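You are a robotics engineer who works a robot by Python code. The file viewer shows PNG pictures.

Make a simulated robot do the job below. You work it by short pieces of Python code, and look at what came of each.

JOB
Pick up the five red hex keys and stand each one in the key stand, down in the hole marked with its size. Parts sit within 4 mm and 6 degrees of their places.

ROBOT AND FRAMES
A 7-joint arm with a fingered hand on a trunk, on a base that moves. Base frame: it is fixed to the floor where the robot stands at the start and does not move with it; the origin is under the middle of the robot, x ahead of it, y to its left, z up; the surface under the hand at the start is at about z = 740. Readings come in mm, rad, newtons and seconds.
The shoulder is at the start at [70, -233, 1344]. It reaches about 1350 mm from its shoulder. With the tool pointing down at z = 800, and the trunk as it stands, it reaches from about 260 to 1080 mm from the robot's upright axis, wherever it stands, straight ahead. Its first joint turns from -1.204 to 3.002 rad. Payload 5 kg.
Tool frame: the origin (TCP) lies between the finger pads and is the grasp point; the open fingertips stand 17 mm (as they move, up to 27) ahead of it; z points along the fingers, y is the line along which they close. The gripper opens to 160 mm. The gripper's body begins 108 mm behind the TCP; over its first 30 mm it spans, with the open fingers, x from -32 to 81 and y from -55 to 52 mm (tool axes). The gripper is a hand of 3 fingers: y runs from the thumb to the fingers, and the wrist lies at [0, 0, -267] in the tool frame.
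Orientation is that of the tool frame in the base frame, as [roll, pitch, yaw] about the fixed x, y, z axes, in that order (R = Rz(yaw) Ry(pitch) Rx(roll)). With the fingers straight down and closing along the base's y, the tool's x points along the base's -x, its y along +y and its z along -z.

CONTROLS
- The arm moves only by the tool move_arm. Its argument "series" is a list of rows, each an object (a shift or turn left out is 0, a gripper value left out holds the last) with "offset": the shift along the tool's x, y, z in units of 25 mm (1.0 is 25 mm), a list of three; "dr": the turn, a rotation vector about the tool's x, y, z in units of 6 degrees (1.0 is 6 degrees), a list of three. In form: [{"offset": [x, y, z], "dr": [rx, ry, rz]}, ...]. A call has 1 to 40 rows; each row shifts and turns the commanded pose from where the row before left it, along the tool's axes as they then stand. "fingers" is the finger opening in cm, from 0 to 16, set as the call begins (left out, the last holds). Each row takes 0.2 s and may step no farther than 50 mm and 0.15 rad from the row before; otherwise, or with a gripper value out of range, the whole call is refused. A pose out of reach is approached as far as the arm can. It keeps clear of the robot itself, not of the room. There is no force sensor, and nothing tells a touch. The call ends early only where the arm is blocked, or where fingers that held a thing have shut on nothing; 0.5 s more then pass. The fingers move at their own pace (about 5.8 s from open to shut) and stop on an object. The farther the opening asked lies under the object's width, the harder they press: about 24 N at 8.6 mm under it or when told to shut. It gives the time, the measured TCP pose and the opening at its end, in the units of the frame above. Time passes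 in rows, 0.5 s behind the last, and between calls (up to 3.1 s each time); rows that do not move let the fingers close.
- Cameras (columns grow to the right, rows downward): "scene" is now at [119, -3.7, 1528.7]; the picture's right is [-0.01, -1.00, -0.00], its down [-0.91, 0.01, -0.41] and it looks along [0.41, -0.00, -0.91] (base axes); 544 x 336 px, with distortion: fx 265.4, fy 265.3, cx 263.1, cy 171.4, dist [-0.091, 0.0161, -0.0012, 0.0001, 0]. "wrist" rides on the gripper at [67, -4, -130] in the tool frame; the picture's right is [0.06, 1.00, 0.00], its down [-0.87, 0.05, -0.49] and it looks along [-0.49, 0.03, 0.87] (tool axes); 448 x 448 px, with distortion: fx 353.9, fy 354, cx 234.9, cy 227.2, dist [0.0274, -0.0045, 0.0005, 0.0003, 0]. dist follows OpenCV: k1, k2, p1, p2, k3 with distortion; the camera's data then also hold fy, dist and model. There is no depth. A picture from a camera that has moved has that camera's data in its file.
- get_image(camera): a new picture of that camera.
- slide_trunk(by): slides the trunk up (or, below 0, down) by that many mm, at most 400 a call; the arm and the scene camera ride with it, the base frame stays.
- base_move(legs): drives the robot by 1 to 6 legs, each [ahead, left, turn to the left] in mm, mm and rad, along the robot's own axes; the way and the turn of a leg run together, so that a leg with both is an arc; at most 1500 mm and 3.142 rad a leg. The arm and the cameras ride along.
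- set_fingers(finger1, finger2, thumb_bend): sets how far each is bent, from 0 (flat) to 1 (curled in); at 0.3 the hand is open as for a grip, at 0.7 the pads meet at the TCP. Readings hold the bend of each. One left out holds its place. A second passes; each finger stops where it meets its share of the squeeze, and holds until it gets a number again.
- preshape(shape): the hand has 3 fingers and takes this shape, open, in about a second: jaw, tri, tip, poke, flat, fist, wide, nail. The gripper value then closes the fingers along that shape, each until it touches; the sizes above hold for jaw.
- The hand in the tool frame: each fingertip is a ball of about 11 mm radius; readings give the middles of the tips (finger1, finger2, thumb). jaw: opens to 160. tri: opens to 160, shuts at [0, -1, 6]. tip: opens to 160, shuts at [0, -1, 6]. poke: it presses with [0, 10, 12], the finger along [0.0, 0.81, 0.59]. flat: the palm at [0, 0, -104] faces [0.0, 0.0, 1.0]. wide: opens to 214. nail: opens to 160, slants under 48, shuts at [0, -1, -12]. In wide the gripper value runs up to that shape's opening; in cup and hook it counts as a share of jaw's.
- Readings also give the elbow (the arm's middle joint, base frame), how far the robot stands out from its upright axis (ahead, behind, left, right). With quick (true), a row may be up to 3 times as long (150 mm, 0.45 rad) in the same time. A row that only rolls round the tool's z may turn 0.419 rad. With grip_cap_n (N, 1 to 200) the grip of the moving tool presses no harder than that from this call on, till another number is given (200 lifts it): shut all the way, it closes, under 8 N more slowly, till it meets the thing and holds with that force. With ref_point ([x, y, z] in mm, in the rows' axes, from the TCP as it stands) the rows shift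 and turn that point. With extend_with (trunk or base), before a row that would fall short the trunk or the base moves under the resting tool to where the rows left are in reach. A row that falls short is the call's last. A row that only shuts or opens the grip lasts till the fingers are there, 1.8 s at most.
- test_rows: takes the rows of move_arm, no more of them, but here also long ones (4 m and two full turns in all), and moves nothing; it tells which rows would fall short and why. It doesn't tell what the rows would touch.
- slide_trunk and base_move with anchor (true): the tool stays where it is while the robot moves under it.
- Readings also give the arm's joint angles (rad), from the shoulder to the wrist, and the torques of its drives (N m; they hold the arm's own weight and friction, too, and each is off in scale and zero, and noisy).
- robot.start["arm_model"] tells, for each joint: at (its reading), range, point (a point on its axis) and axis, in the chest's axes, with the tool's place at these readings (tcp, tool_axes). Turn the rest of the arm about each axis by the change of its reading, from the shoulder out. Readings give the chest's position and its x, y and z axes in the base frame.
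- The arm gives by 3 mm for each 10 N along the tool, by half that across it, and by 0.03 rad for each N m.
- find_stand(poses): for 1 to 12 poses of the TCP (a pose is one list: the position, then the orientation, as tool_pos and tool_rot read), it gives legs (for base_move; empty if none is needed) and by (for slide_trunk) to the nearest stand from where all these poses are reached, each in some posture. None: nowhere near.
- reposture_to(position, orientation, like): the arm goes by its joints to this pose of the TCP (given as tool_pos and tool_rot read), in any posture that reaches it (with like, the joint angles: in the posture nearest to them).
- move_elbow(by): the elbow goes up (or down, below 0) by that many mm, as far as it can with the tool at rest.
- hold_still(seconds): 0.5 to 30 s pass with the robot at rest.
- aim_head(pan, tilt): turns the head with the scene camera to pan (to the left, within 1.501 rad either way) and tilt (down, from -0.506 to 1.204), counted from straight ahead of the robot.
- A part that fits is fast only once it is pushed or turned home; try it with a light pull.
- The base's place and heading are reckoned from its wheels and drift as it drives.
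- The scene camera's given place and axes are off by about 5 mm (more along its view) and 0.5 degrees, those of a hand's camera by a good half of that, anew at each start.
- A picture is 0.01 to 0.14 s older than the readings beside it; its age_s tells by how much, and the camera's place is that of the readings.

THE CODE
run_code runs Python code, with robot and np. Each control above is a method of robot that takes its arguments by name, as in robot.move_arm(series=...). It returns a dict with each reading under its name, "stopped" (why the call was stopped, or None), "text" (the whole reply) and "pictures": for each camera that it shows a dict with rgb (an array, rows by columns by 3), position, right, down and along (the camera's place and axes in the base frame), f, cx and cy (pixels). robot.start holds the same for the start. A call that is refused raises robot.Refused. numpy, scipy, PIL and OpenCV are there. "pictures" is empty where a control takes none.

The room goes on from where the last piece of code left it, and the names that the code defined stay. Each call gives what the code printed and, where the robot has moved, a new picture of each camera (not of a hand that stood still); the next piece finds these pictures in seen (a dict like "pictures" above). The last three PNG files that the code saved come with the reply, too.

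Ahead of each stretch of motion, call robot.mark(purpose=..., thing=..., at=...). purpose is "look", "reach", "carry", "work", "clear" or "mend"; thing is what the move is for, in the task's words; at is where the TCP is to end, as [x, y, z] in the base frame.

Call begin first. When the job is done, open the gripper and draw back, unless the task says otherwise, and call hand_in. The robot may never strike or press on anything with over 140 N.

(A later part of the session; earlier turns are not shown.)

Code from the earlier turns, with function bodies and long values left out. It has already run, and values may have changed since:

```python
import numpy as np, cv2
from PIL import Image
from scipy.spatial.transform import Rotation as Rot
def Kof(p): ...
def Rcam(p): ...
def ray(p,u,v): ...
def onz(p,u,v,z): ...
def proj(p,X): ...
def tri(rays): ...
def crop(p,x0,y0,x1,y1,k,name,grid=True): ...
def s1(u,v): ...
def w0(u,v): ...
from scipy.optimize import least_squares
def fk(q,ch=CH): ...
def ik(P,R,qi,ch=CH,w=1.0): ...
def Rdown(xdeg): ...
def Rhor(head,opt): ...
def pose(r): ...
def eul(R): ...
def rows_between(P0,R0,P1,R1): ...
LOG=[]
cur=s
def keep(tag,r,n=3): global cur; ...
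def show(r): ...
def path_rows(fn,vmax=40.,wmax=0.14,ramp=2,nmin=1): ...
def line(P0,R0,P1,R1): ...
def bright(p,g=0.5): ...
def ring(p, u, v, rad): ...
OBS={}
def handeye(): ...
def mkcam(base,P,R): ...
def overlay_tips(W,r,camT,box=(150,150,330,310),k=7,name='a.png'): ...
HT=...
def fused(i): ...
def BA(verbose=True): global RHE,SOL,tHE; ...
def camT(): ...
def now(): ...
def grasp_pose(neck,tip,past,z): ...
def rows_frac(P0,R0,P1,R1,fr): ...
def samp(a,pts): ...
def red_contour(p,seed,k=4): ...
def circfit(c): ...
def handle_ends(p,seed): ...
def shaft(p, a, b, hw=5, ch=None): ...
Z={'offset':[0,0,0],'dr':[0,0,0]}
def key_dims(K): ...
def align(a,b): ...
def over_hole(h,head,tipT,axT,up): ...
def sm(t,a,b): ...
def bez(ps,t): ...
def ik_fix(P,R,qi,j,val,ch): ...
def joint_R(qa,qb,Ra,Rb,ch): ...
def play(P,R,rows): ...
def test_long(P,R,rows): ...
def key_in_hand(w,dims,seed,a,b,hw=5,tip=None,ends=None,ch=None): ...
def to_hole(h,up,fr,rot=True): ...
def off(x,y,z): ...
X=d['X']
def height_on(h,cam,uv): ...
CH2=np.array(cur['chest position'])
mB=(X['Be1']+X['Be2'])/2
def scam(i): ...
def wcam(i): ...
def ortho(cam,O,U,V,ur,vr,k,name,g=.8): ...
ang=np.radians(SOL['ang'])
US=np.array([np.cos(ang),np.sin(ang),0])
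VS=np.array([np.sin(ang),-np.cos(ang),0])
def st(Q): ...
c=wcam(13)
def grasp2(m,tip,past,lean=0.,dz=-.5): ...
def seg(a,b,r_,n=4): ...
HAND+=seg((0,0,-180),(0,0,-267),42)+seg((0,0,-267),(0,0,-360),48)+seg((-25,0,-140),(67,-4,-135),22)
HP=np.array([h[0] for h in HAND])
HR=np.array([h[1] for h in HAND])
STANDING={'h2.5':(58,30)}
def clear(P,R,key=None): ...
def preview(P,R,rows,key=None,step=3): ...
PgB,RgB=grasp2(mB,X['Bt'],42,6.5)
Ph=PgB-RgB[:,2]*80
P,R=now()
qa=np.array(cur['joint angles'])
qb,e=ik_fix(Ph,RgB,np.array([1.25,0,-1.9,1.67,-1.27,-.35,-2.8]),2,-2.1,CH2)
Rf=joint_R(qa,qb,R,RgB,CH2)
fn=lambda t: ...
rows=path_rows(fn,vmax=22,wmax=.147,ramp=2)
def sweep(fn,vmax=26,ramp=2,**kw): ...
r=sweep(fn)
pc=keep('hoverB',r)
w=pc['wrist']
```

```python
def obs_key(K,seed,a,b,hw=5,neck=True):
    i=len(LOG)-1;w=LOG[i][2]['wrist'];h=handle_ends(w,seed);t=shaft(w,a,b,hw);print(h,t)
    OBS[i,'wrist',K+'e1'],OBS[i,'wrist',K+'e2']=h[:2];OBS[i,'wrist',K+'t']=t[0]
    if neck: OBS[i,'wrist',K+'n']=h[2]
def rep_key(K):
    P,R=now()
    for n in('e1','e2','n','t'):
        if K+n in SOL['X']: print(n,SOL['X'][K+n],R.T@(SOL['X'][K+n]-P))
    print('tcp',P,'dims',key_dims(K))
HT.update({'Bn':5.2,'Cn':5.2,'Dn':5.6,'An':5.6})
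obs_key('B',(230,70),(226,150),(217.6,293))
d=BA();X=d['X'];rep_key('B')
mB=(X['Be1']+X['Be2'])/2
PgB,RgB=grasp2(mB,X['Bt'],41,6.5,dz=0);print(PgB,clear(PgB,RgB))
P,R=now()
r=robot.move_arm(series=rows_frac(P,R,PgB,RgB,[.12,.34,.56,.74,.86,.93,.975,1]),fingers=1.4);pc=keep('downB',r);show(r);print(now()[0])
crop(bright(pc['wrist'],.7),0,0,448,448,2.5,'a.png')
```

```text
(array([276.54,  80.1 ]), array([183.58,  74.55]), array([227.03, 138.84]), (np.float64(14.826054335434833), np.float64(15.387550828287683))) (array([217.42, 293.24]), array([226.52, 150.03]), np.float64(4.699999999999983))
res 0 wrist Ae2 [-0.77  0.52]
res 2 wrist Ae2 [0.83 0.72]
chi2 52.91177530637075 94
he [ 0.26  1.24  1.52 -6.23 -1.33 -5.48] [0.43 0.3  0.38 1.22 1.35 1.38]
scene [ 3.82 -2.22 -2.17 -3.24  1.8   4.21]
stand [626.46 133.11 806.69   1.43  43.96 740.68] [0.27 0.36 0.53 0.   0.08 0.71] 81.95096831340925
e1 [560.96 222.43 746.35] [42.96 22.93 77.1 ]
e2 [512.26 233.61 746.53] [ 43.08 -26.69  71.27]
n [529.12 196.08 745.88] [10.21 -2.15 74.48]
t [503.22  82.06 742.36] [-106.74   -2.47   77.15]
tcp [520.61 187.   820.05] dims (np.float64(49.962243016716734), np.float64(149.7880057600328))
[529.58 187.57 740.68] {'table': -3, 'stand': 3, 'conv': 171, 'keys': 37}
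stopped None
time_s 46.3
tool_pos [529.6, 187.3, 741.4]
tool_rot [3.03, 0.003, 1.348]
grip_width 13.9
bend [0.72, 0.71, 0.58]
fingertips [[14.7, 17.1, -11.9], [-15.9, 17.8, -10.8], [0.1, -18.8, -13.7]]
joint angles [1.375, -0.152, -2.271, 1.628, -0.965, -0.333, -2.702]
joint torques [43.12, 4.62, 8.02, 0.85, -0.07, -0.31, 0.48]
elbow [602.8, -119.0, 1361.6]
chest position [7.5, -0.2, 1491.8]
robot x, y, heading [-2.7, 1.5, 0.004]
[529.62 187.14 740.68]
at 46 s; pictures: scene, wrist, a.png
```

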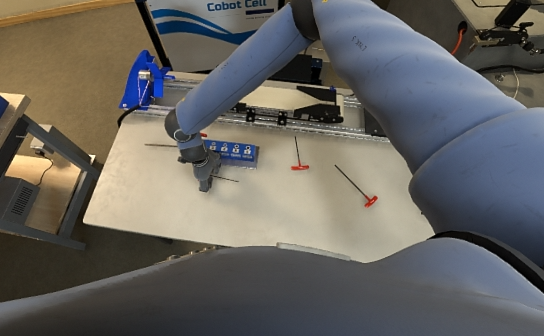

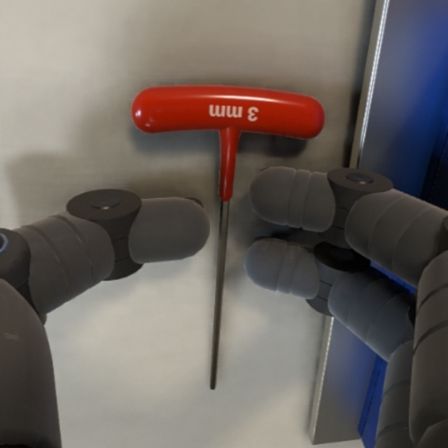

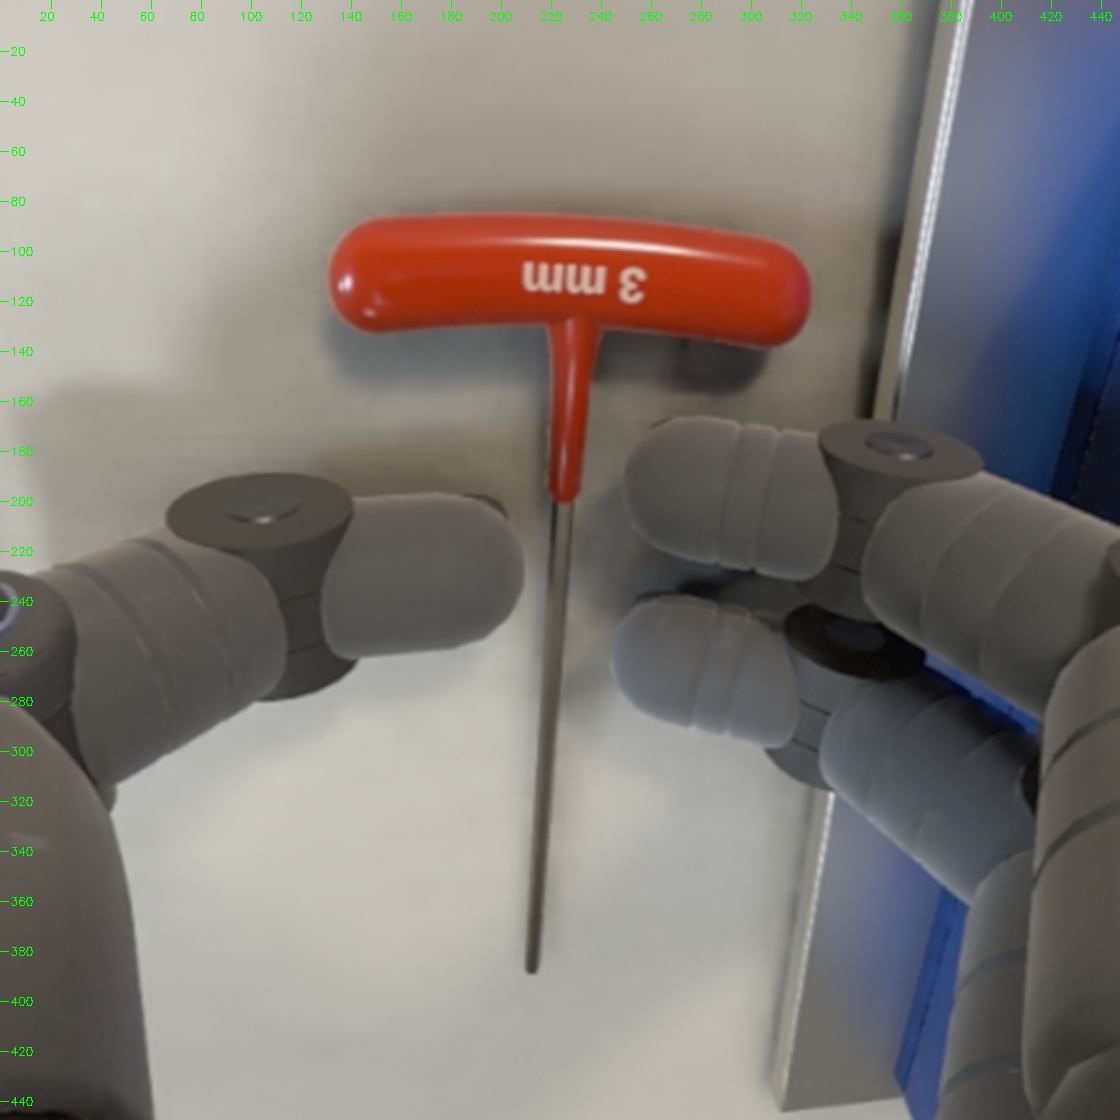

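```python
HT.update({'Et':2.3,'Bt':2.8,'Ct':3.7,'Dt':4.6,'At':5.5,'Ee1':5.5,'Ee2':5.5})
for k in('Bn','Cn','Dn','An'): HT.pop(k)
obs_key('B',(230,105),(221,260),(212.2,389))
d=BA();X=d['X'];rep_key('B');print('E down tcp',d['tool'][5][0][2]-d['table'])
P,R=now();gap=P[2]-d['table'];print('gap',gap)
dz=float(np.clip(gap+1.3,0,2.5))
r=robot.move_arm(series=[off(0,0,dz),Z,Z],fingers=0,grip_cap_n=5);pc=keep('shutB',r);show(r)
crop(bright(pc['wrist'],.7),100,60,350,410,3,'a.png')
robot.mark(purpose='carry',thing='3 mm red hex key',at=[636,182,865])
r=robot.move_arm(series=[off(0,0,-4),off(0,0,-8),off(0,0,-8)]);pc=keep('liftB',r);show(r)
crop(bright(pc['wrist'],.7),100,60,350,410,3,'b.png')
```

```text
(array([302.56, 116.87]), array([154.45, 110.24]), array([224.52, 200.92]), (np.float64(22.043728460776713), np.float64(23.60557007038113))) (array([212.04, 389.24]), array([220.82, 259.99]), np.float64(5.69999999999998))
res 0 wrist Ae2 [-0.75  0.58]
res 2 wrist Bt [0.61 0.13]
res 2 wrist Ae2 [0.82 0.6 ]
chi2 53.569954769295045 101
he [ 0.35  1.22  1.43 -6.26 -1.53 -5.53] [0.42 0.3  0.38 1.22 1.32 1.37]
scene [ 3.42 -1.75 -2.34 -3.75  1.32  3.97]
stand [626.43 133.09 806.72   1.43  43.97 740.08] [0.26 0.36 0.52 0.   0.08 0.6 ] 81.95050118414454
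e1 [561.1  222.35 746.09] [41.22 23.34 -2.91]
e2 [512.06 233.48 746.19] [ 41.24 -26.63  -8.61]
n [529.08 196.   745.85] [ 8.45 -1.95 -5.41]
t [503.11  82.2  742.82] [-108.28   -2.49   -2.12]
tcp [529.68 187.19 740.71] dims (np.float64(50.29232544006592), np.float64(149.549226534625))
E down tcp 0.6005140255221022
gap 0.6252505011751737
stopped None
time_s 47.4
tool_pos [529.1, 187.1, 739.1]
tool_rot [3.03, 0.002, 1.348]
grip_width 0.1
bend [0.75, 0.75, 0.84]
fingertips [[14.9, 9.0, -10.5], [-15.7, 9.7, -11.1], [0.5, -10.8, -13.1]]
joint angles [1.374, -0.152, -2.271, 1.627, -0.962, -0.333, -2.705]
joint torques [41.63, 4.47, 7.17, 0.58, -0.04, -0.09, 0.37]
elbow [602.9, -119.1, 1360.8]
chest position [7.2, -0.3, 1491.8]
robot x, y, heading [-2.7, 1.5, 0.004]
stopped None
time_s 48.4
tool_pos [527.7, 188.3, 758.2]
tool_rot [3.03, 0.002, 1.35]
grip_width 0.1
bend [0.75, 0.75, 0.84]
fingertips [[14.8, 7.6, -11.8], [-15.2, 7.8, -12.1], [0.5, -10.8, -13.1]]
joint angles [1.398, -0.15, -2.255, 1.662, -0.983, -0.33, -2.679]
joint torques [43.66, 4.55, 8.42, 0.27, -0.21, -0.15, 0.41]
elbow [607.2, -117.6, 1374.5]
chest position [7.5, -0.3, 1491.7]
robot x, y, heading [-2.7, 1.5, 0.004]
at 48 s; pictures: scene, wrist, a.png, b.png
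```

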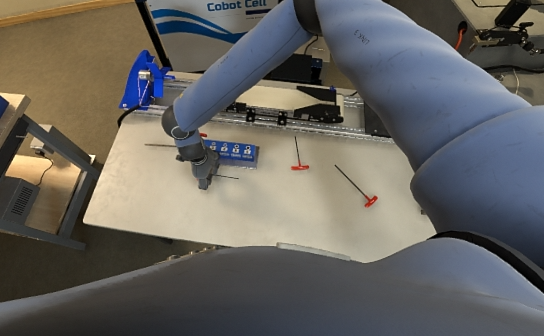

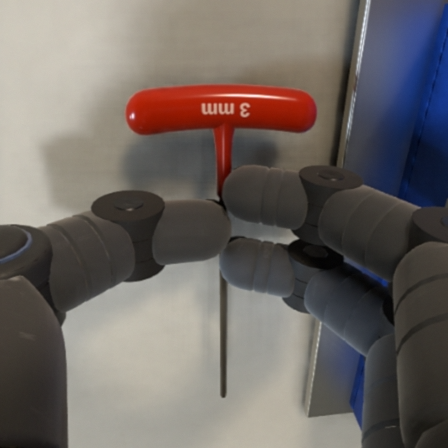

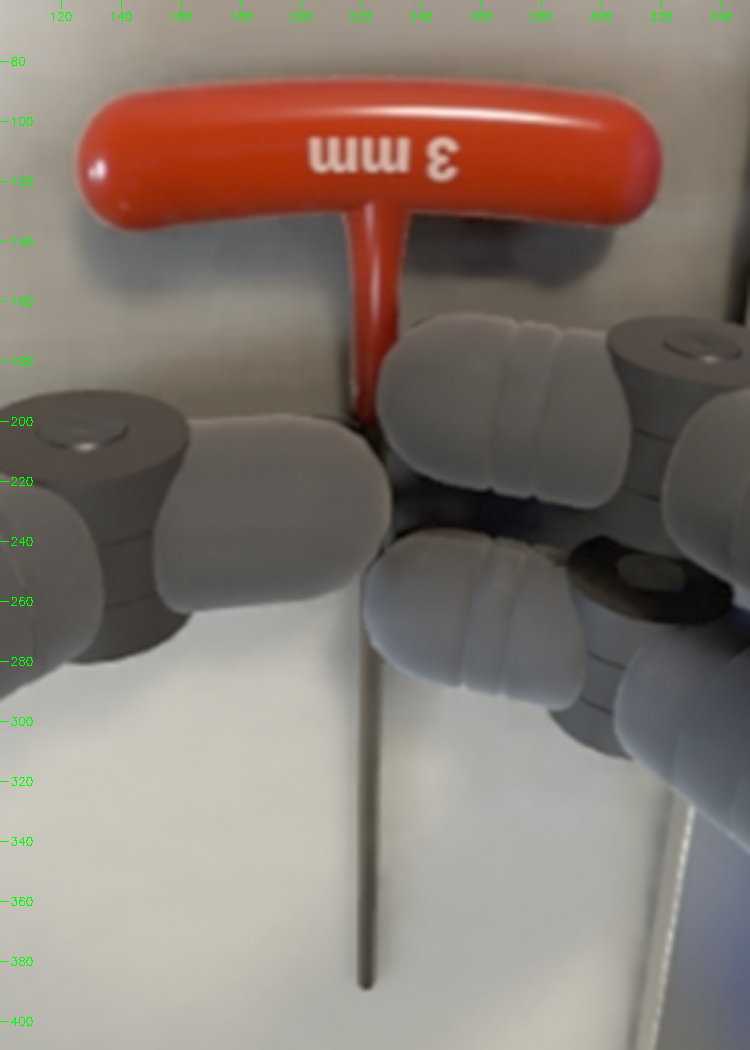

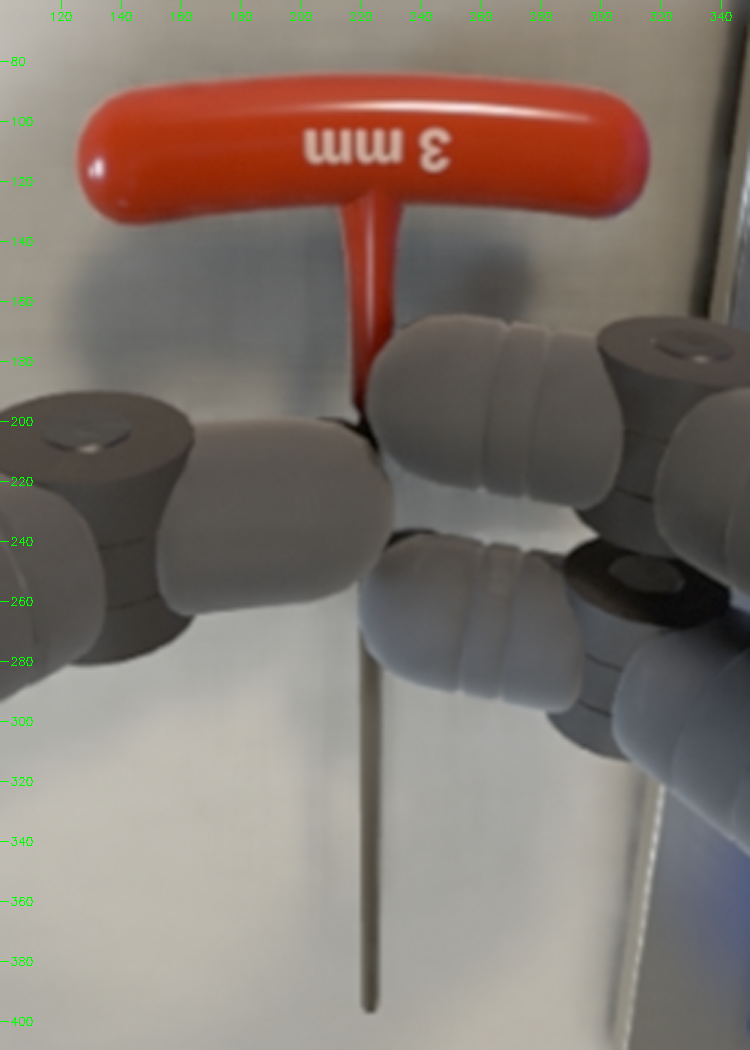

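```python
def key_in_hand(w,K,af,seed,a,b,hw=5,tip=None,ends=None,ch=None):
    dims=key_dims(K)
    h=handle_ends(w,seed) if ends is None else ends;t=shaft(w,a,b,hw,ch)[0] if tip is None else np.array(tip);ct=camT()
    def pts(x):
        R=Rot.from_rotvec(x[3:6]).as_matrix();return x[:3]+np.array([[0,dims[0]/2,0],[0,-dims[0]/2,0],[-dims[1],0,0]])@R.T
    def f(x):
        p=pts(x);p[2,2]-=.43*af;return (proj(ct,p)-np.array([h[0],h[1],t])).ravel()
    o=least_squares(f,[40,0,-6,0,0,0.]);p=pts(o.x);ax=(o.x[:3]-p[2])/dims[1]
    print('px',h[0],h[1],t,'handle',o.x[:3],'deg',np.degrees(o.x[3:]),'tip',p[2]);return p[2],ax,t
key_in_hand(LOG[-2][2]['wrist'],'B',3,(222,105),(223,300),(221.5,389))
tipT,axT,pxT=key_in_hand(pc['wrist'],'B',3,(222,105),(223,300),(222.8,397))
P,R=now();qa=np.array(cur['joint angles']);CH2=np.array(cur['chest position'])
P1,R1=over_hole('h3',80,tipT,axT,24);P1-=US*8
qb,e=ik_fix(P1,R1,np.array([.8,.5,-1.7,1.9,.3,0,2.4]),2,-1.6,CH2)
Rf=joint_R(qa,qb,R,R1,CH2)
fn=lambda t:(bez([P,P-R[:,2]*190,[540,130,985],P1+[-20,-45,45],P1],t),Rf(sm(t,.07,.99)*.5+.5*np.clip((t-.09)/.9,0,1)))
rows=path_rows(fn,vmax=20,wmax=.146,ramp=2);print(len(rows),P1)
preview(P,R,rows,tipT,2)
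print(test_long(P,R,rows+[rows_between(P1,R1,P1-[0,0,80],R1)]))
```

```text
px [298.47 113.35] [148.79 113.83] [221.71 389.45] handle [41.37 -3.35 -6.98] deg [ 6.87  2.19 -2.48] tip [-107.93    2.77   -0.91]
px [295.13 110.9 ] [148.13 112.35] [222.82 397.3 ] handle [41.47 -4.03 -4.55] deg [ 7.82 -0.6  -2.85] tip [-107.89    3.49   -5.62]
48 [634.23 173.15 938.68]
1 [527. 188. 765.] [ 1.4  -0.14 -2.25  1.67 -0.98 -0.32 -2.68] 0 elb [ 611. -123. 1378.] {'hand': {'table': 21, 'stand': 13, 'conv': 174, 'keys': 29}, 'key': [27, 78, 246, 112]}
3 [524. 188. 798.] [ 1.45 -0.13 -2.22  1.72 -1.01 -0.31 -2.64] 0 elb [ 617. -126. 1401.] {'hand': {'table': 54, 'stand': 27, 'conv': 177, 'keys': 19}, 'key': [59, 81, 249, 106]}
5 [522. 185. 836.] [ 1.48 -0.08 -2.16  1.79 -1.04 -0.28 -2.52] 0 elb [ 624. -153. 1421.] {'hand': {'table': 93, 'stand': 50, 'conv': 180, 'keys': 33}, 'key': [95, 89, 250, 93]}
7 [523. 182. 864.] [ 1.48  0.01 -2.08  1.83 -1.03 -0.24 -2.32] 0 elb [ 629. -202. 1421.] {'hand': {'table': 121, 'stand': 70, 'conv': 183, 'keys': 47}, 'key': [119, 102, 249, 91]}
9 [524. 178. 884.] [ 1.46  0.09 -2.02  1.85 -1.02 -0.19 -2.12] 0 elb [ 628. -248. 1413.] {'hand': {'table': 140, 'stand': 84, 'conv': 188, 'keys': 65}, 'key': [142, 113, 249, 93]}
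11 [527. 174. 901.] [ 1.43  0.17 -1.95  1.86 -1.01 -0.15 -1.92] 0 elb [ 623. -290. 1401.] {'hand': {'table': 154, 'stand': 96, 'conv': 196, 'keys': 76}, 'key': [163, 123, 248, 97]}
13 [530. 170. 914.] [ 1.4   0.24 -1.89  1.87 -1.   -0.1  -1.71] 0 elb [ 615. -329. 1386.] {'hand': {'table': 163, 'stand': 106, 'conv': 207, 'keys': 86}, 'key': [176, 132, 247, 101]}
15 [533. 166. 925.] [ 1.36  0.3  -1.83  1.88 -0.98 -0.06 -1.5 ] 0 elb [ 604. -364. 1368.] {'hand': {'table': 171, 'stand': 116, 'conv': 207, 'keys': 95}, 'key': [187, 139, 246, 105]}
17 [537. 163. 934.] [ 1.32  0.36 -1.78  1.88 -0.96 -0.02 -1.29] 0 elb [ 590. -395. 1349.] {'hand': {'table': 179, 'stand': 125, 'conv': 199, 'keys': 95}, 'key': [196, 144, 244, 109]}
19 [541. 160. 942.] [ 1.27  0.41 -1.72  1.87 -0.94  0.02 -1.08] 0 elb [ 575. -423. 1330.] {'hand': {'table': 187, 'stand': 133, 'conv': 193, 'keys': 93}, 'key': [203, 149, 241, 112]}
21 [546. 157. 949.] [ 1.22  0.46 -1.66  1.87 -0.92  0.06 -0.86] 0 elb [ 557. -448. 1309.] {'hand': {'table': 194, 'stand': 140, 'conv': 190, 'keys': 92}, 'key': [209, 153, 239, 115]}
23 [551. 154. 954.] [ 1.16  0.5  -1.6   1.86 -0.89  0.1  -0.64] 0 elb [ 538. -469. 1288.] {'hand': {'table': 201, 'stand': 144, 'conv': 183, 'keys': 92}, 'key': [214, 155, 236, 117]}
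25 [556. 151. 959.] [ 1.1   0.54 -1.55  1.86 -0.87  0.13 -0.42] 0 elb [ 518. -488. 1267.] {'hand': {'table': 205, 'stand': 139, 'conv': 169, 'keys': 92}, 'key': [218, 158, 233, 119]}
27 [561. 149. 962.] [ 1.04  0.57 -1.49  1.85 -0.84  0.16 -0.19] 0 elb [ 497. -504. 1246.] {'hand': {'table': 199, 'stand': 133, 'conv': 159, 'keys': 93}, 'key': [221, 159, 229, 120]}
29 [567. 147. 965.] [ 0.97  0.6  -1.43  1.84 -0.8   0.19  0.03] 0 elb [ 475. -517. 1224.] {'hand': {'table': 193, 'stand': 127, 'conv': 153, 'keys': 94}, 'key': [223, 160, 222, 120]}
31 [573. 146. 967.] [ 0.9   0.62 -1.37  1.83 -0.77  0.21  0.26] 0 elb [ 452. -527. 1202.] {'hand': {'table': 187, 'stand': 121, 'conv': 152, 'keys': 96}, 'key': [225, 161, 195, 118]}
33 [580. 145. 968.] [ 0.83  0.63 -1.3   1.83 -0.73  0.23  0.5 ] 0 elb [ 428. -534. 1180.] {'hand': {'table': 181, 'stand': 115, 'conv': 156, 'keys': 98}, 'key': [225, 160, 166, 113]}
35 [586. 145. 969.] [ 0.76  0.64 -1.24  1.82 -0.7   0.25  0.73] 0 elb [ 404. -538. 1157.] {'hand': {'table': 174, 'stand': 109, 'conv': 162, 'keys': 99}, 'key': [224, 159, 137, 105]}
37 [593. 145. 968.] [ 0.68  0.64 -1.17  1.81 -0.66  0.27  0.96] 0 elb [ 378. -538. 1134.] {'hand': {'table': 172, 'stand': 106, 'conv': 161, 'keys': 99}, 'key': [198, 141, 111, 94]}
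39 [601. 146. 967.] [ 0.6   0.63 -1.11  1.79 -0.62  0.28  1.2 ] 0 elb [ 353. -534. 1111.] {'hand': {'table': 172, 'stand': 108, 'conv': 157, 'keys': 99}, 'key': [170, 116, 93, 82]}
41 [609. 149. 964.] [ 0.52  0.61 -1.04  1.78 -0.59  0.29  1.43] 0 elb [ 326. -526. 1086.] {'hand': {'table': 176, 'stand': 113, 'conv': 148, 'keys': 95}, 'key': [145, 89, 88, 69]}
43 [617. 153. 959.] [ 0.44  0.58 -0.97  1.76 -0.56  0.3   1.65] 0 elb [ 299. -513. 1062.] {'hand': {'table': 181, 'stand': 118, 'conv': 139, 'keys': 89}, 'key': [122, 61, 97, 55]}
45 [625. 160. 952.] [ 0.37  0.54 -0.9   1.73 -0.53  0.31  1.87] 0 elb [ 273. -493. 1036.] {'hand': {'table': 171, 'stand': 106, 'conv': 113, 'keys': 74}, 'key': [104, 38, 116, 40]}
47 [633. 170. 942.] [ 0.31  0.49 -0.85  1.69 -0.52  0.33  2.05] 0 elb [ 251. -469. 1015.] {'hand': {'table': 153, 'stand': 88, 'conv': 92, 'keys': 56}, 'key': [90, 24, 135, 23]}
48 [634. 173. 939.] [ 0.31  0.48 -0.85  1.68 -0.51  0.33  2.07] 0 elb [ 249. -463. 1011.] {'hand': {'table': 147, 'stand': 84, 'conv': 88, 'keys': 51}, 'key': [87, 21, 137, 20]}
every row is in reach
at 48 s; pictures: scene, wrist
```

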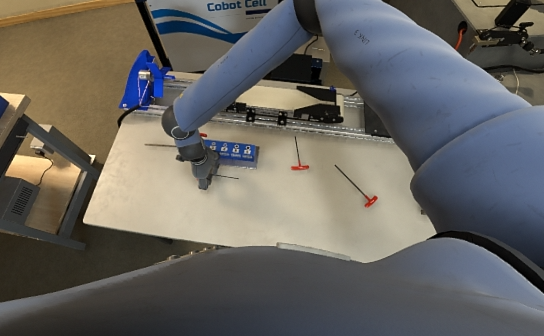

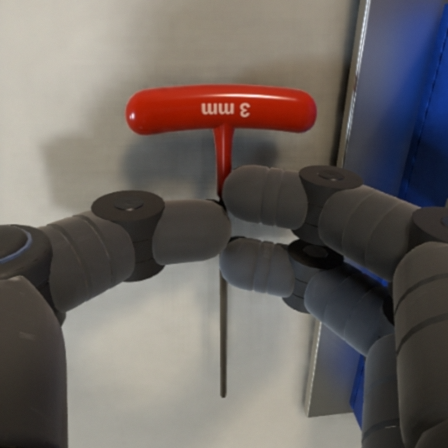

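```python
r=sweep(fn,vmax=22);pc=keep('aboveB',r);show(r)
w=pc['wrist'];crop(w,0,0,448,448,2.5,'a.png');crop(w,185,345,265,448,9,'b.png');crop(pc['scene'],170,95,290,175,10,'c.png')
```

```text
rows 40 0.17900000000000002
stopped None
time_s 56.9
tool_pos [632.7, 171.8, 938.4]
tool_rot [-1.488, -1.525, -0.264]
grip_width 0.1
bend [0.75, 0.75, 0.84]
fingertips [[14.8, 7.6, -11.8], [-15.6, 8.3, -10.8], [0.5, -10.8, -13.1]]
joint angles [0.305, 0.473, -0.853, 1.686, -0.508, 0.312, 2.059]
joint torques [27.18, 14.45, 4.57, 14.43, 1.41, 1.7, 0.48]
elbow [249.3, -465.7, 1011.7]
chest position [4.4, -4.7, 1492.1]
robot x, y, heading [-2.7, 1.5, 0.004]
at 57 s; pictures: scene, wrist, a.png, b.png, c.png
```

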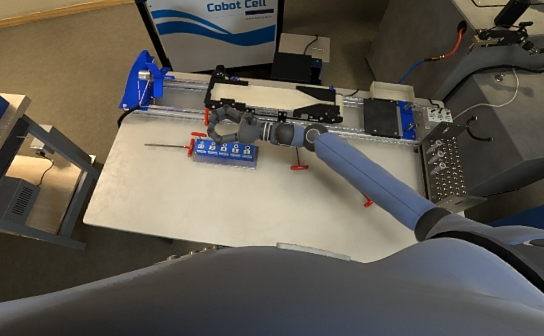

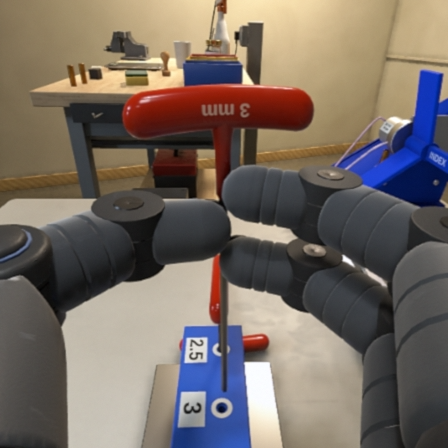

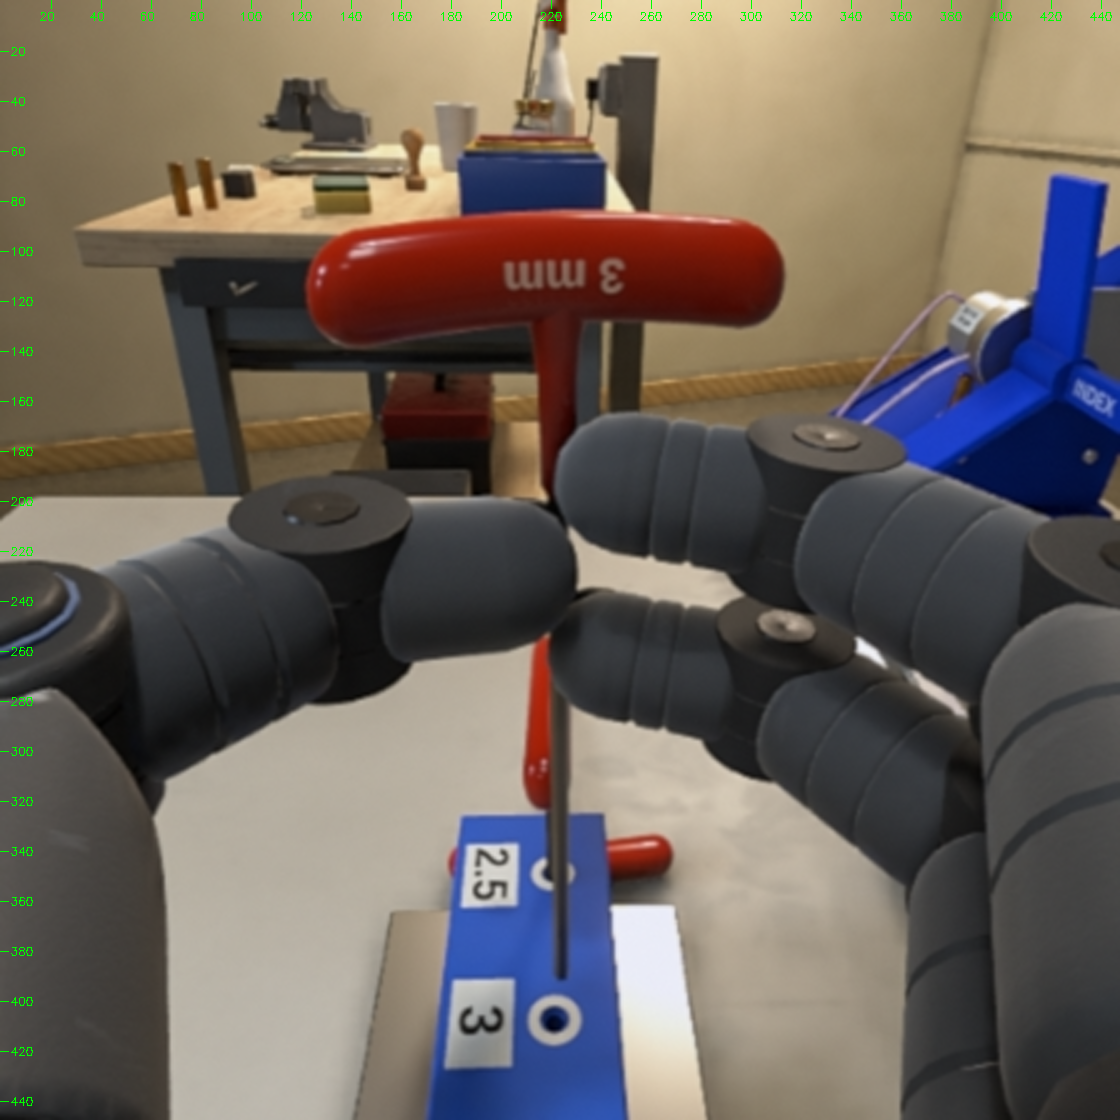

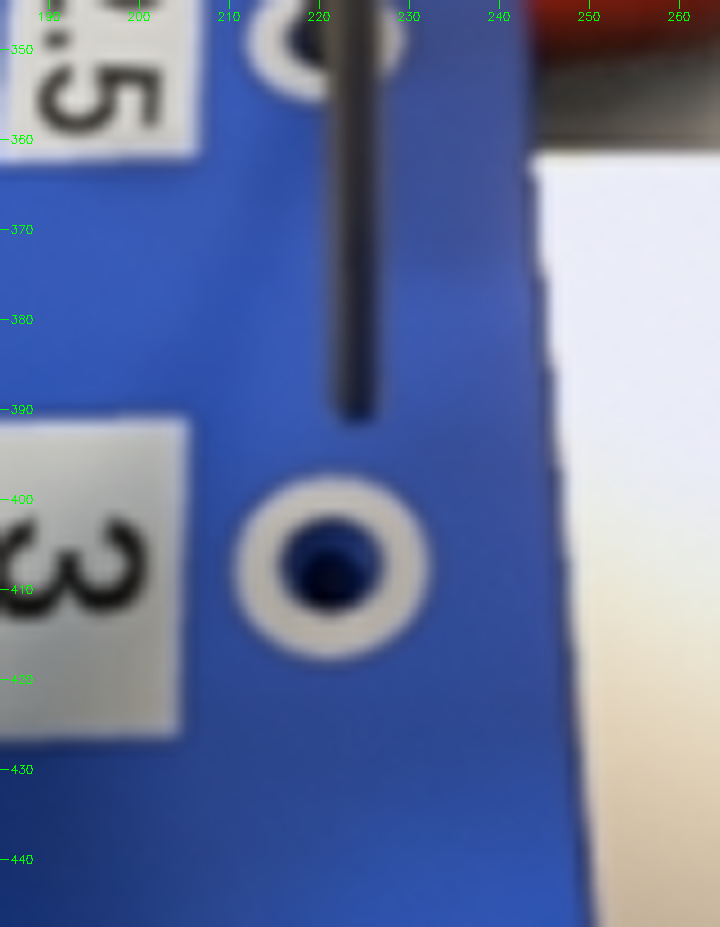

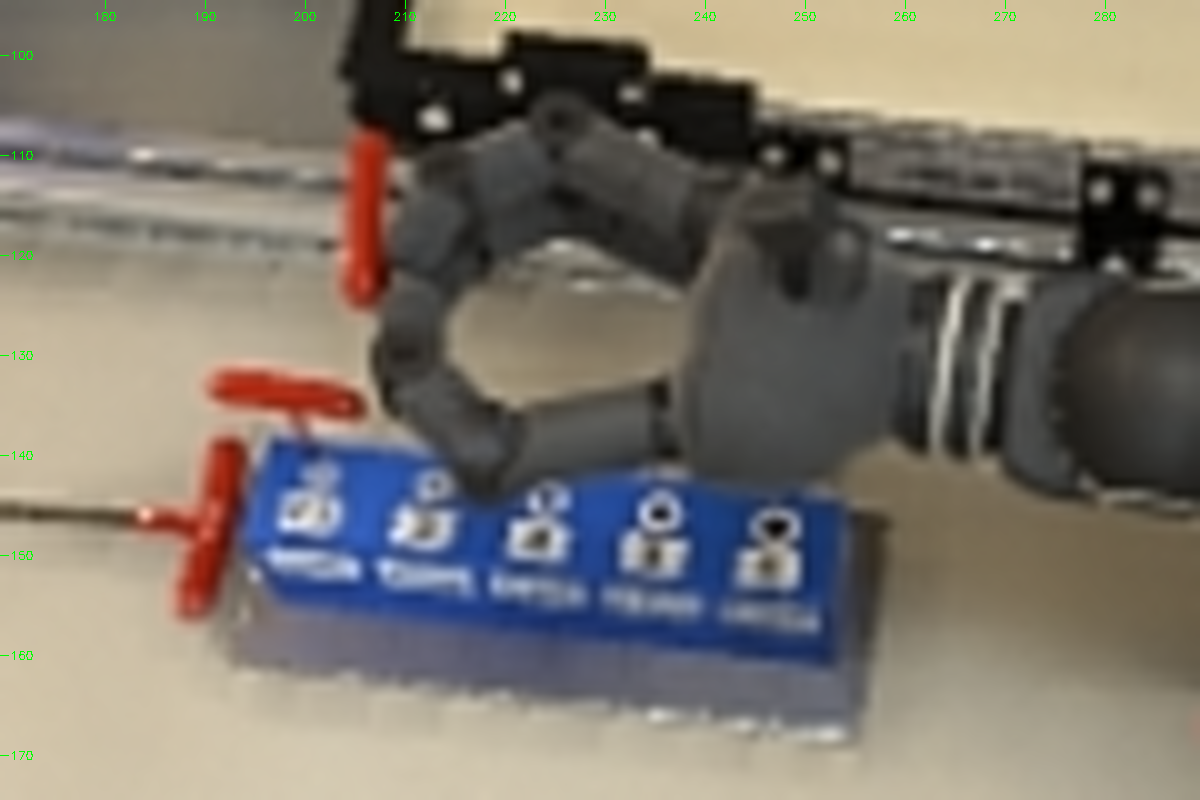

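```python
i=len(LOG)-1;o=ring(w,221.3,407.3,16);print(o);OBS[i,'wrist','h3']=o[0]
d=BA();X=d['X']
tipT,axT,pxT=key_in_hand(w,'B',3,(222,105),None,None,tip=(224.0,391.6))
P,R=now();print('tip-hole',P+R@tipT-X['h3'],R@axT*100)
r=robot.move_arm(series=to_hole('h3',5,[.25,.6,.87,1]));pc=keep('nearB',r);show(r)
w=pc['wrist'];crop(w,195,360,255,425,14,'a.png')
P,R=now();print('hole in tool',R.T@(X['h3']-P),proj(camT(),R.T@(X['h3']-P)),'axis',R@axT*100)
```

```text
(array([221.31, 407.31]), array([221.36, 407.53]), array([10.36, 11.02]), array([20.15, 21.58]))
res 0 wrist Ae2 [-0.75  0.59]
res 2 wrist Ae2 [0.82 0.6 ]
chi2 55.79207735410964 103
he [ 0.33  1.15  1.43 -6.26 -1.37 -5.94] [0.41 0.3  0.37 1.21 1.29 1.35]
scene [ 3.44 -1.73 -2.35 -3.82  1.36  4.03]
stand [626.38 133.08 806.73   1.43  43.96 740.06] [0.26 0.36 0.52 0.   0.08 0.6 ] 81.96209958306659
px [291.81 108.75] [143.59 114.54] [224.  391.6] handle [41.77 -5.07 -6.28] deg [11.11  1.11 -3.65] tip [-107.46    4.11   -2.49]
tip-hole [ 0.4  -6.31 24.7 ] [-2.14 -2.55 99.94]
move [  1.9    9.06 -19.83]
stopped None
time_s 58.2
tool_pos [636.5, 181.3, 917.3]
tool_rot [-1.913, -1.504, 0.165]
grip_width 0.1
bend [0.75, 0.75, 0.84]
fingertips [[15.1, 8.1, -11.3], [-15.6, 8.3, -10.8], [0.4, -10.1, -12.6]]
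joint angles [0.311, 0.454, -0.866, 1.653, -0.518, 0.298, 2.058]
joint torques [27.58, 13.72, 4.86, 13.91, 1.42, 1.49, 0.41]
elbow [251.4, -455.7, 1006.6]
chest position [4.5, -4.7, 1492.0]
robot x, y, heading [-2.7, 1.5, 0.004]
hole in tool [-111.46    4.53   -3.03] [[224.4  395.08]] axis [  0.18  -0.34 100.  ]
at 58 s; pictures: scene, wrist, a.png
```

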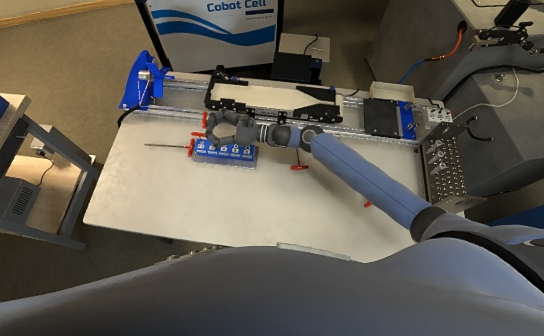

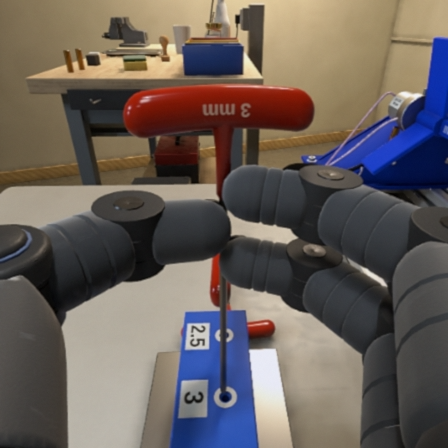

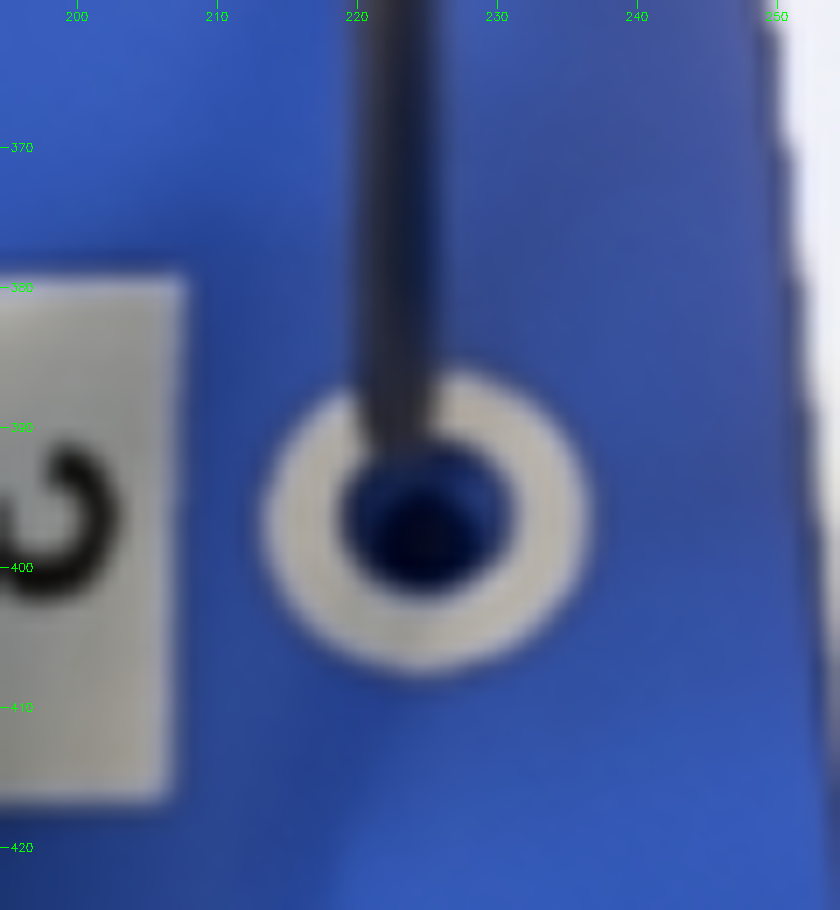

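```python
i=len(LOG)-1;OBS[i,'wrist','h3']=np.array([225.0,396.6])
d=BA(False);X=d['X']
tipT,axT,pxT=key_in_hand(w,'B',3,(222,105),None,None,tip=(222.7,392.2))
P,R=now();e=P+R@tipT-X['h3'];print('tip-hole',e,R@axT*100)
def base_rows(R,steps): return [{'offset':[float(v) for v in R.T@np.array(s_,float)/25]} for s_ in steps]
def enter(e,depth=6):
    P,R=now();rest=e[2]+depth-1.5
    return base_rows(R,[[-e[0]*.7,-e[1]*.7,-.5],[-e[0]*.3,-e[1]*.3,-1]]+[[0,0,-rest/3]]*3)
r=robot.move_arm(series=enter(e));pc=keep('inB',r);show(r)
w=pc['wrist'];crop(w,195,350,255,415,14,'a.png');print(handle_ends(w,(222,105)))
```

```text
px [292.34 109.01] [145.24 113.24] [222.7 392.2] handle [41.72 -4.77 -5.14] deg [10.77  0.64 -3.2 ] tip [-107.58    3.37   -2.7 ]
tip-hole [-1.01  1.15  4.31] [ 1.04  0.38 99.99]
stopped None
time_s 60.0
tool_pos [636.4, 181.6, 908.4]
tool_rot [-1.926, -1.501, 0.177]
grip_width 0.1
bend [0.75, 0.75, 0.84]
fingertips [[15.1, 8.1, -11.3], [-15.6, 8.3, -10.8], [0.4, -10.1, -12.6]]
joint angles [0.311, 0.449, -0.869, 1.63, -0.518, 0.311, 2.046]
joint torques [27.63, 14.8, 4.54, 14.06, 1.46, 1.46, 0.53]
elbow [251.7, -449.7, 1008.7]
chest position [4.5, -4.6, 1492.0]
robot x, y, heading [-2.7, 1.5, 0.004]
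(array([292.45, 109.13]), array([145.98, 112.56]), array([220.43, 199.18]), (np.float64(21.03598765948918), np.float64(23.89515220821489)))
at 60 s; pictures: scene, wrist, a.png
```

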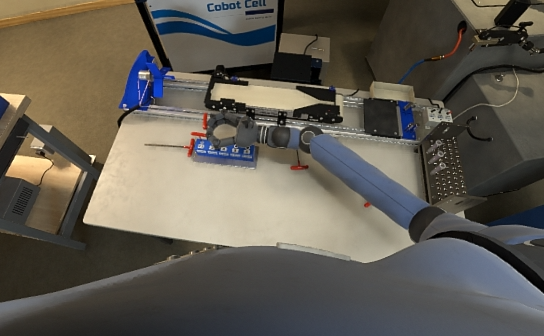

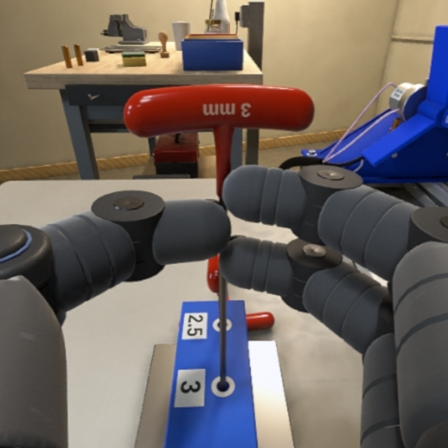

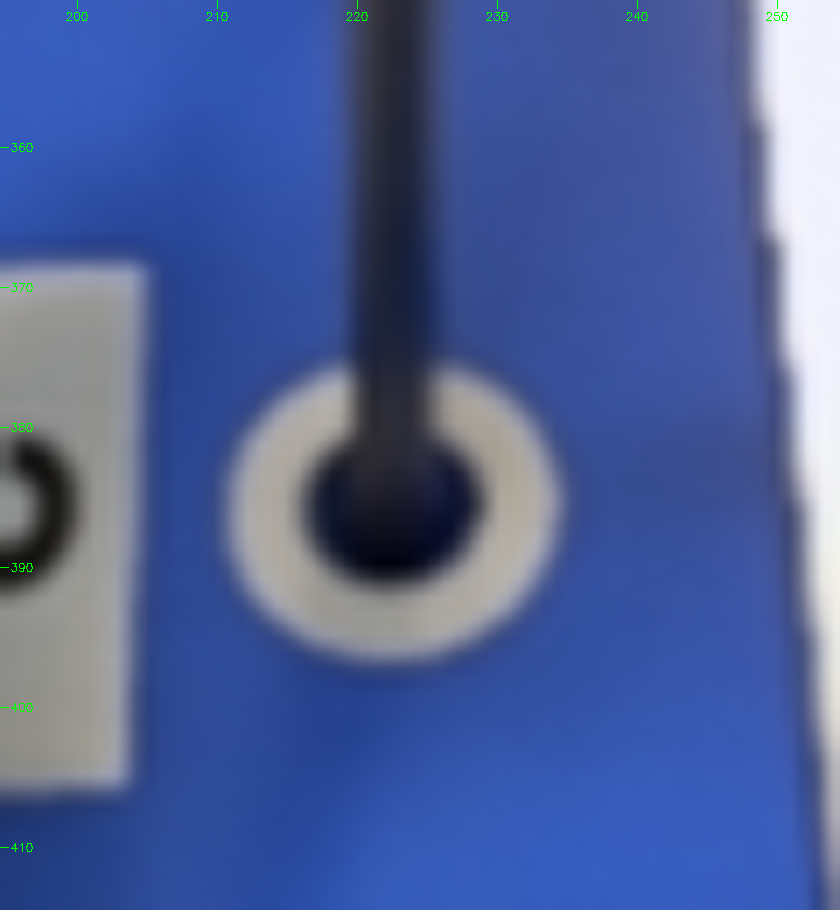

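```python
i=len(LOG)-1;OBS[i,'wrist','h3']=np.array([222.6,385.9])
d=BA(False);X=d['X'];P,R=now();e=P+R@tipT-X['h3'];print('tip-hole',e,R@axT*100)
r=robot.move_arm(series=to_hole('h3',-53,[.1,.28,.48,.68,.84,.94,1],rot=False));pc=keep('deepB',r);show(r)
w=pc['wrist'];crop(w,100,60,350,448,3,'a.png');print(handle_ends(w,(222,105)));P,R=now();print(P+R@tipT-X['h3'])
```

```text
tip-hole [ 0.13  0.94 -5.08] [ 1.13  0.56 99.99]
move [ -0.13  -0.94 -47.92]
stopped None
time_s 61.6
tool_pos [636.5, 181.1, 862.4]
tool_rot [-1.896, -1.505, 0.148]
grip_width 0.1
bend [0.75, 0.75, 0.84]
fingertips [[15.1, 8.1, -11.3], [-15.6, 8.3, -10.8], [0.4, -10.1, -12.6]]
joint angles [0.305, 0.426, -0.888, 1.531, -0.517, 0.379, 1.983]
joint torques [24.58, 14.88, 2.25, 11.51, 0.79, 0.69, 0.44]
elbow [249.3, -437.1, 1003.3]
chest position [4.4, -4.6, 1492.1]
robot x, y, heading [-2.7, 1.5, 0.004]
(array([292.51, 108.98]), array([146.63, 112.17]), array([218.7, 199.9]), (np.float64(20.99242903628624), np.float64(24.098308288882542)))
[ -0.36   0.51 -51.73]
at 62 s; pictures: scene, wrist, a.png
```

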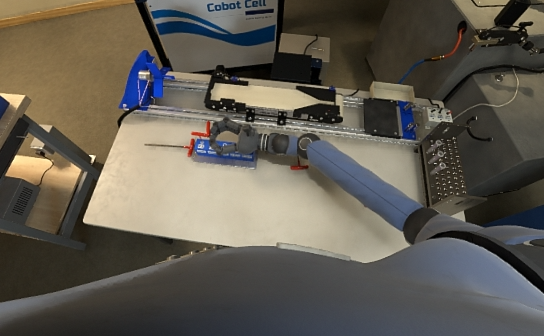

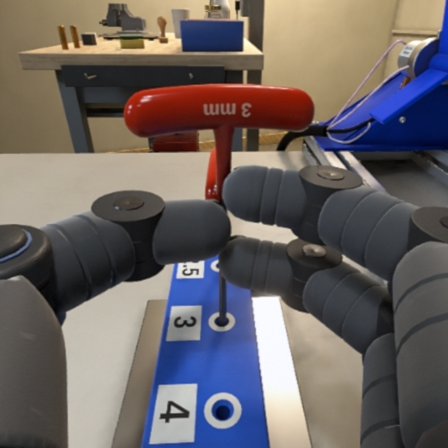

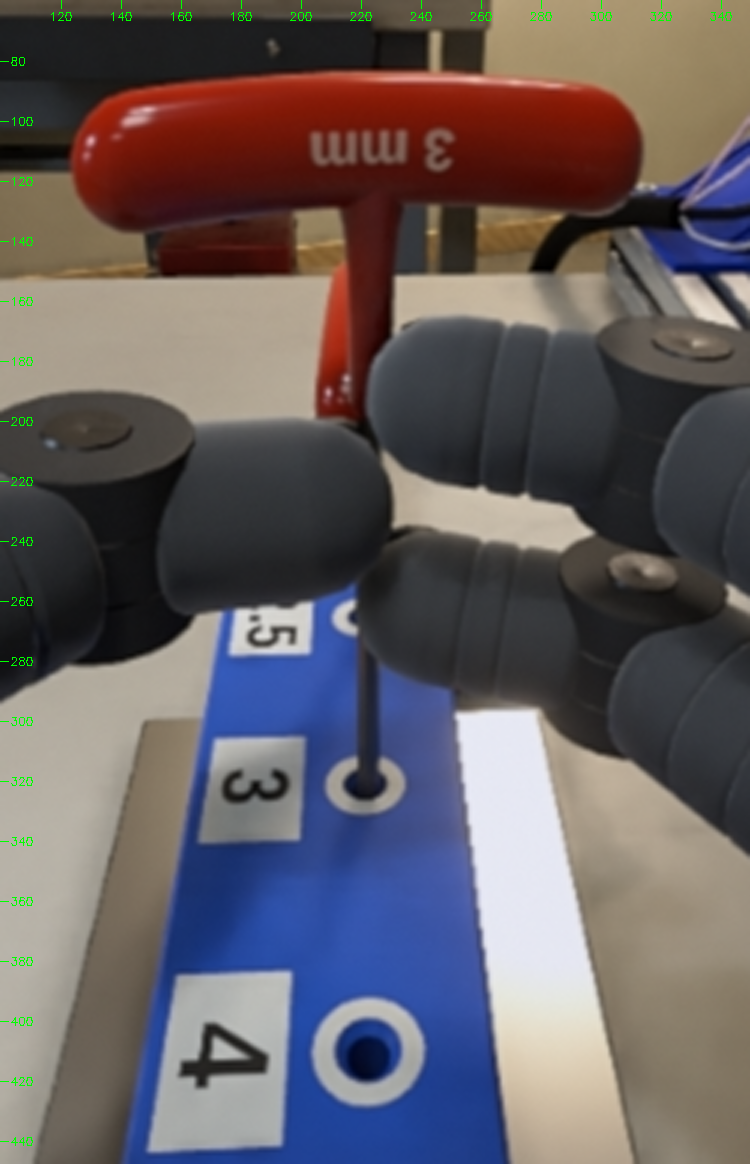

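```python
i=len(LOG)-1;o=ring(w,222.3,409.7,24);print(o);OBS[i,'wrist','h4']=o[0];OBS[i,'wrist','h3']=np.array([221.3,320.9])
P,R=now();Pb=P-R[:,2]*40+[0,0,6]
robot.mark(purpose='clear',thing='3 mm red hex key',at=[float(v) for v in Pb])
r=robot.move_arm(series=[Z,off(0,0,-5),off(0,0,-10),off(2,0,-14),off(4,0,-11)],fingers=2.0);pc=keep('outB',r);show(r)
w=pc['wrist'];crop(w,100,40,350,448,3,'a.png');crop(pc['scene'],170,95,290,175,10,'b.png')
```

```text
(array([222.26, 409.65]), array([222.29, 410.12]), array([21.01, 21.92]), array([35.96, 37.6 ]))
stopped None
time_s 64.1
tool_pos [631.1, 142.2, 866.6]
tool_rot [-1.938, -1.502, 0.188]
grip_width 17.5
bend [0.7, 0.7, 0.56]
fingertips [[15.0, 20.6, -10.9], [-15.0, 20.3, -11.6], [0.2, -21.9, -12.9]]
joint angles [0.29, 0.487, -0.874, 1.573, -0.518, 0.4, 2.002]
joint torques [26.94, 16.25, 4.15, 13.51, 1.13, 1.55, 0.49]
elbow [238.9, -470.7, 1012.6]
chest position [4.2, -5.1, 1492.6]
robot x, y, heading [-2.7, 1.5, 0.004]
at 64 s; pictures: scene, wrist, a.png, b.png
```

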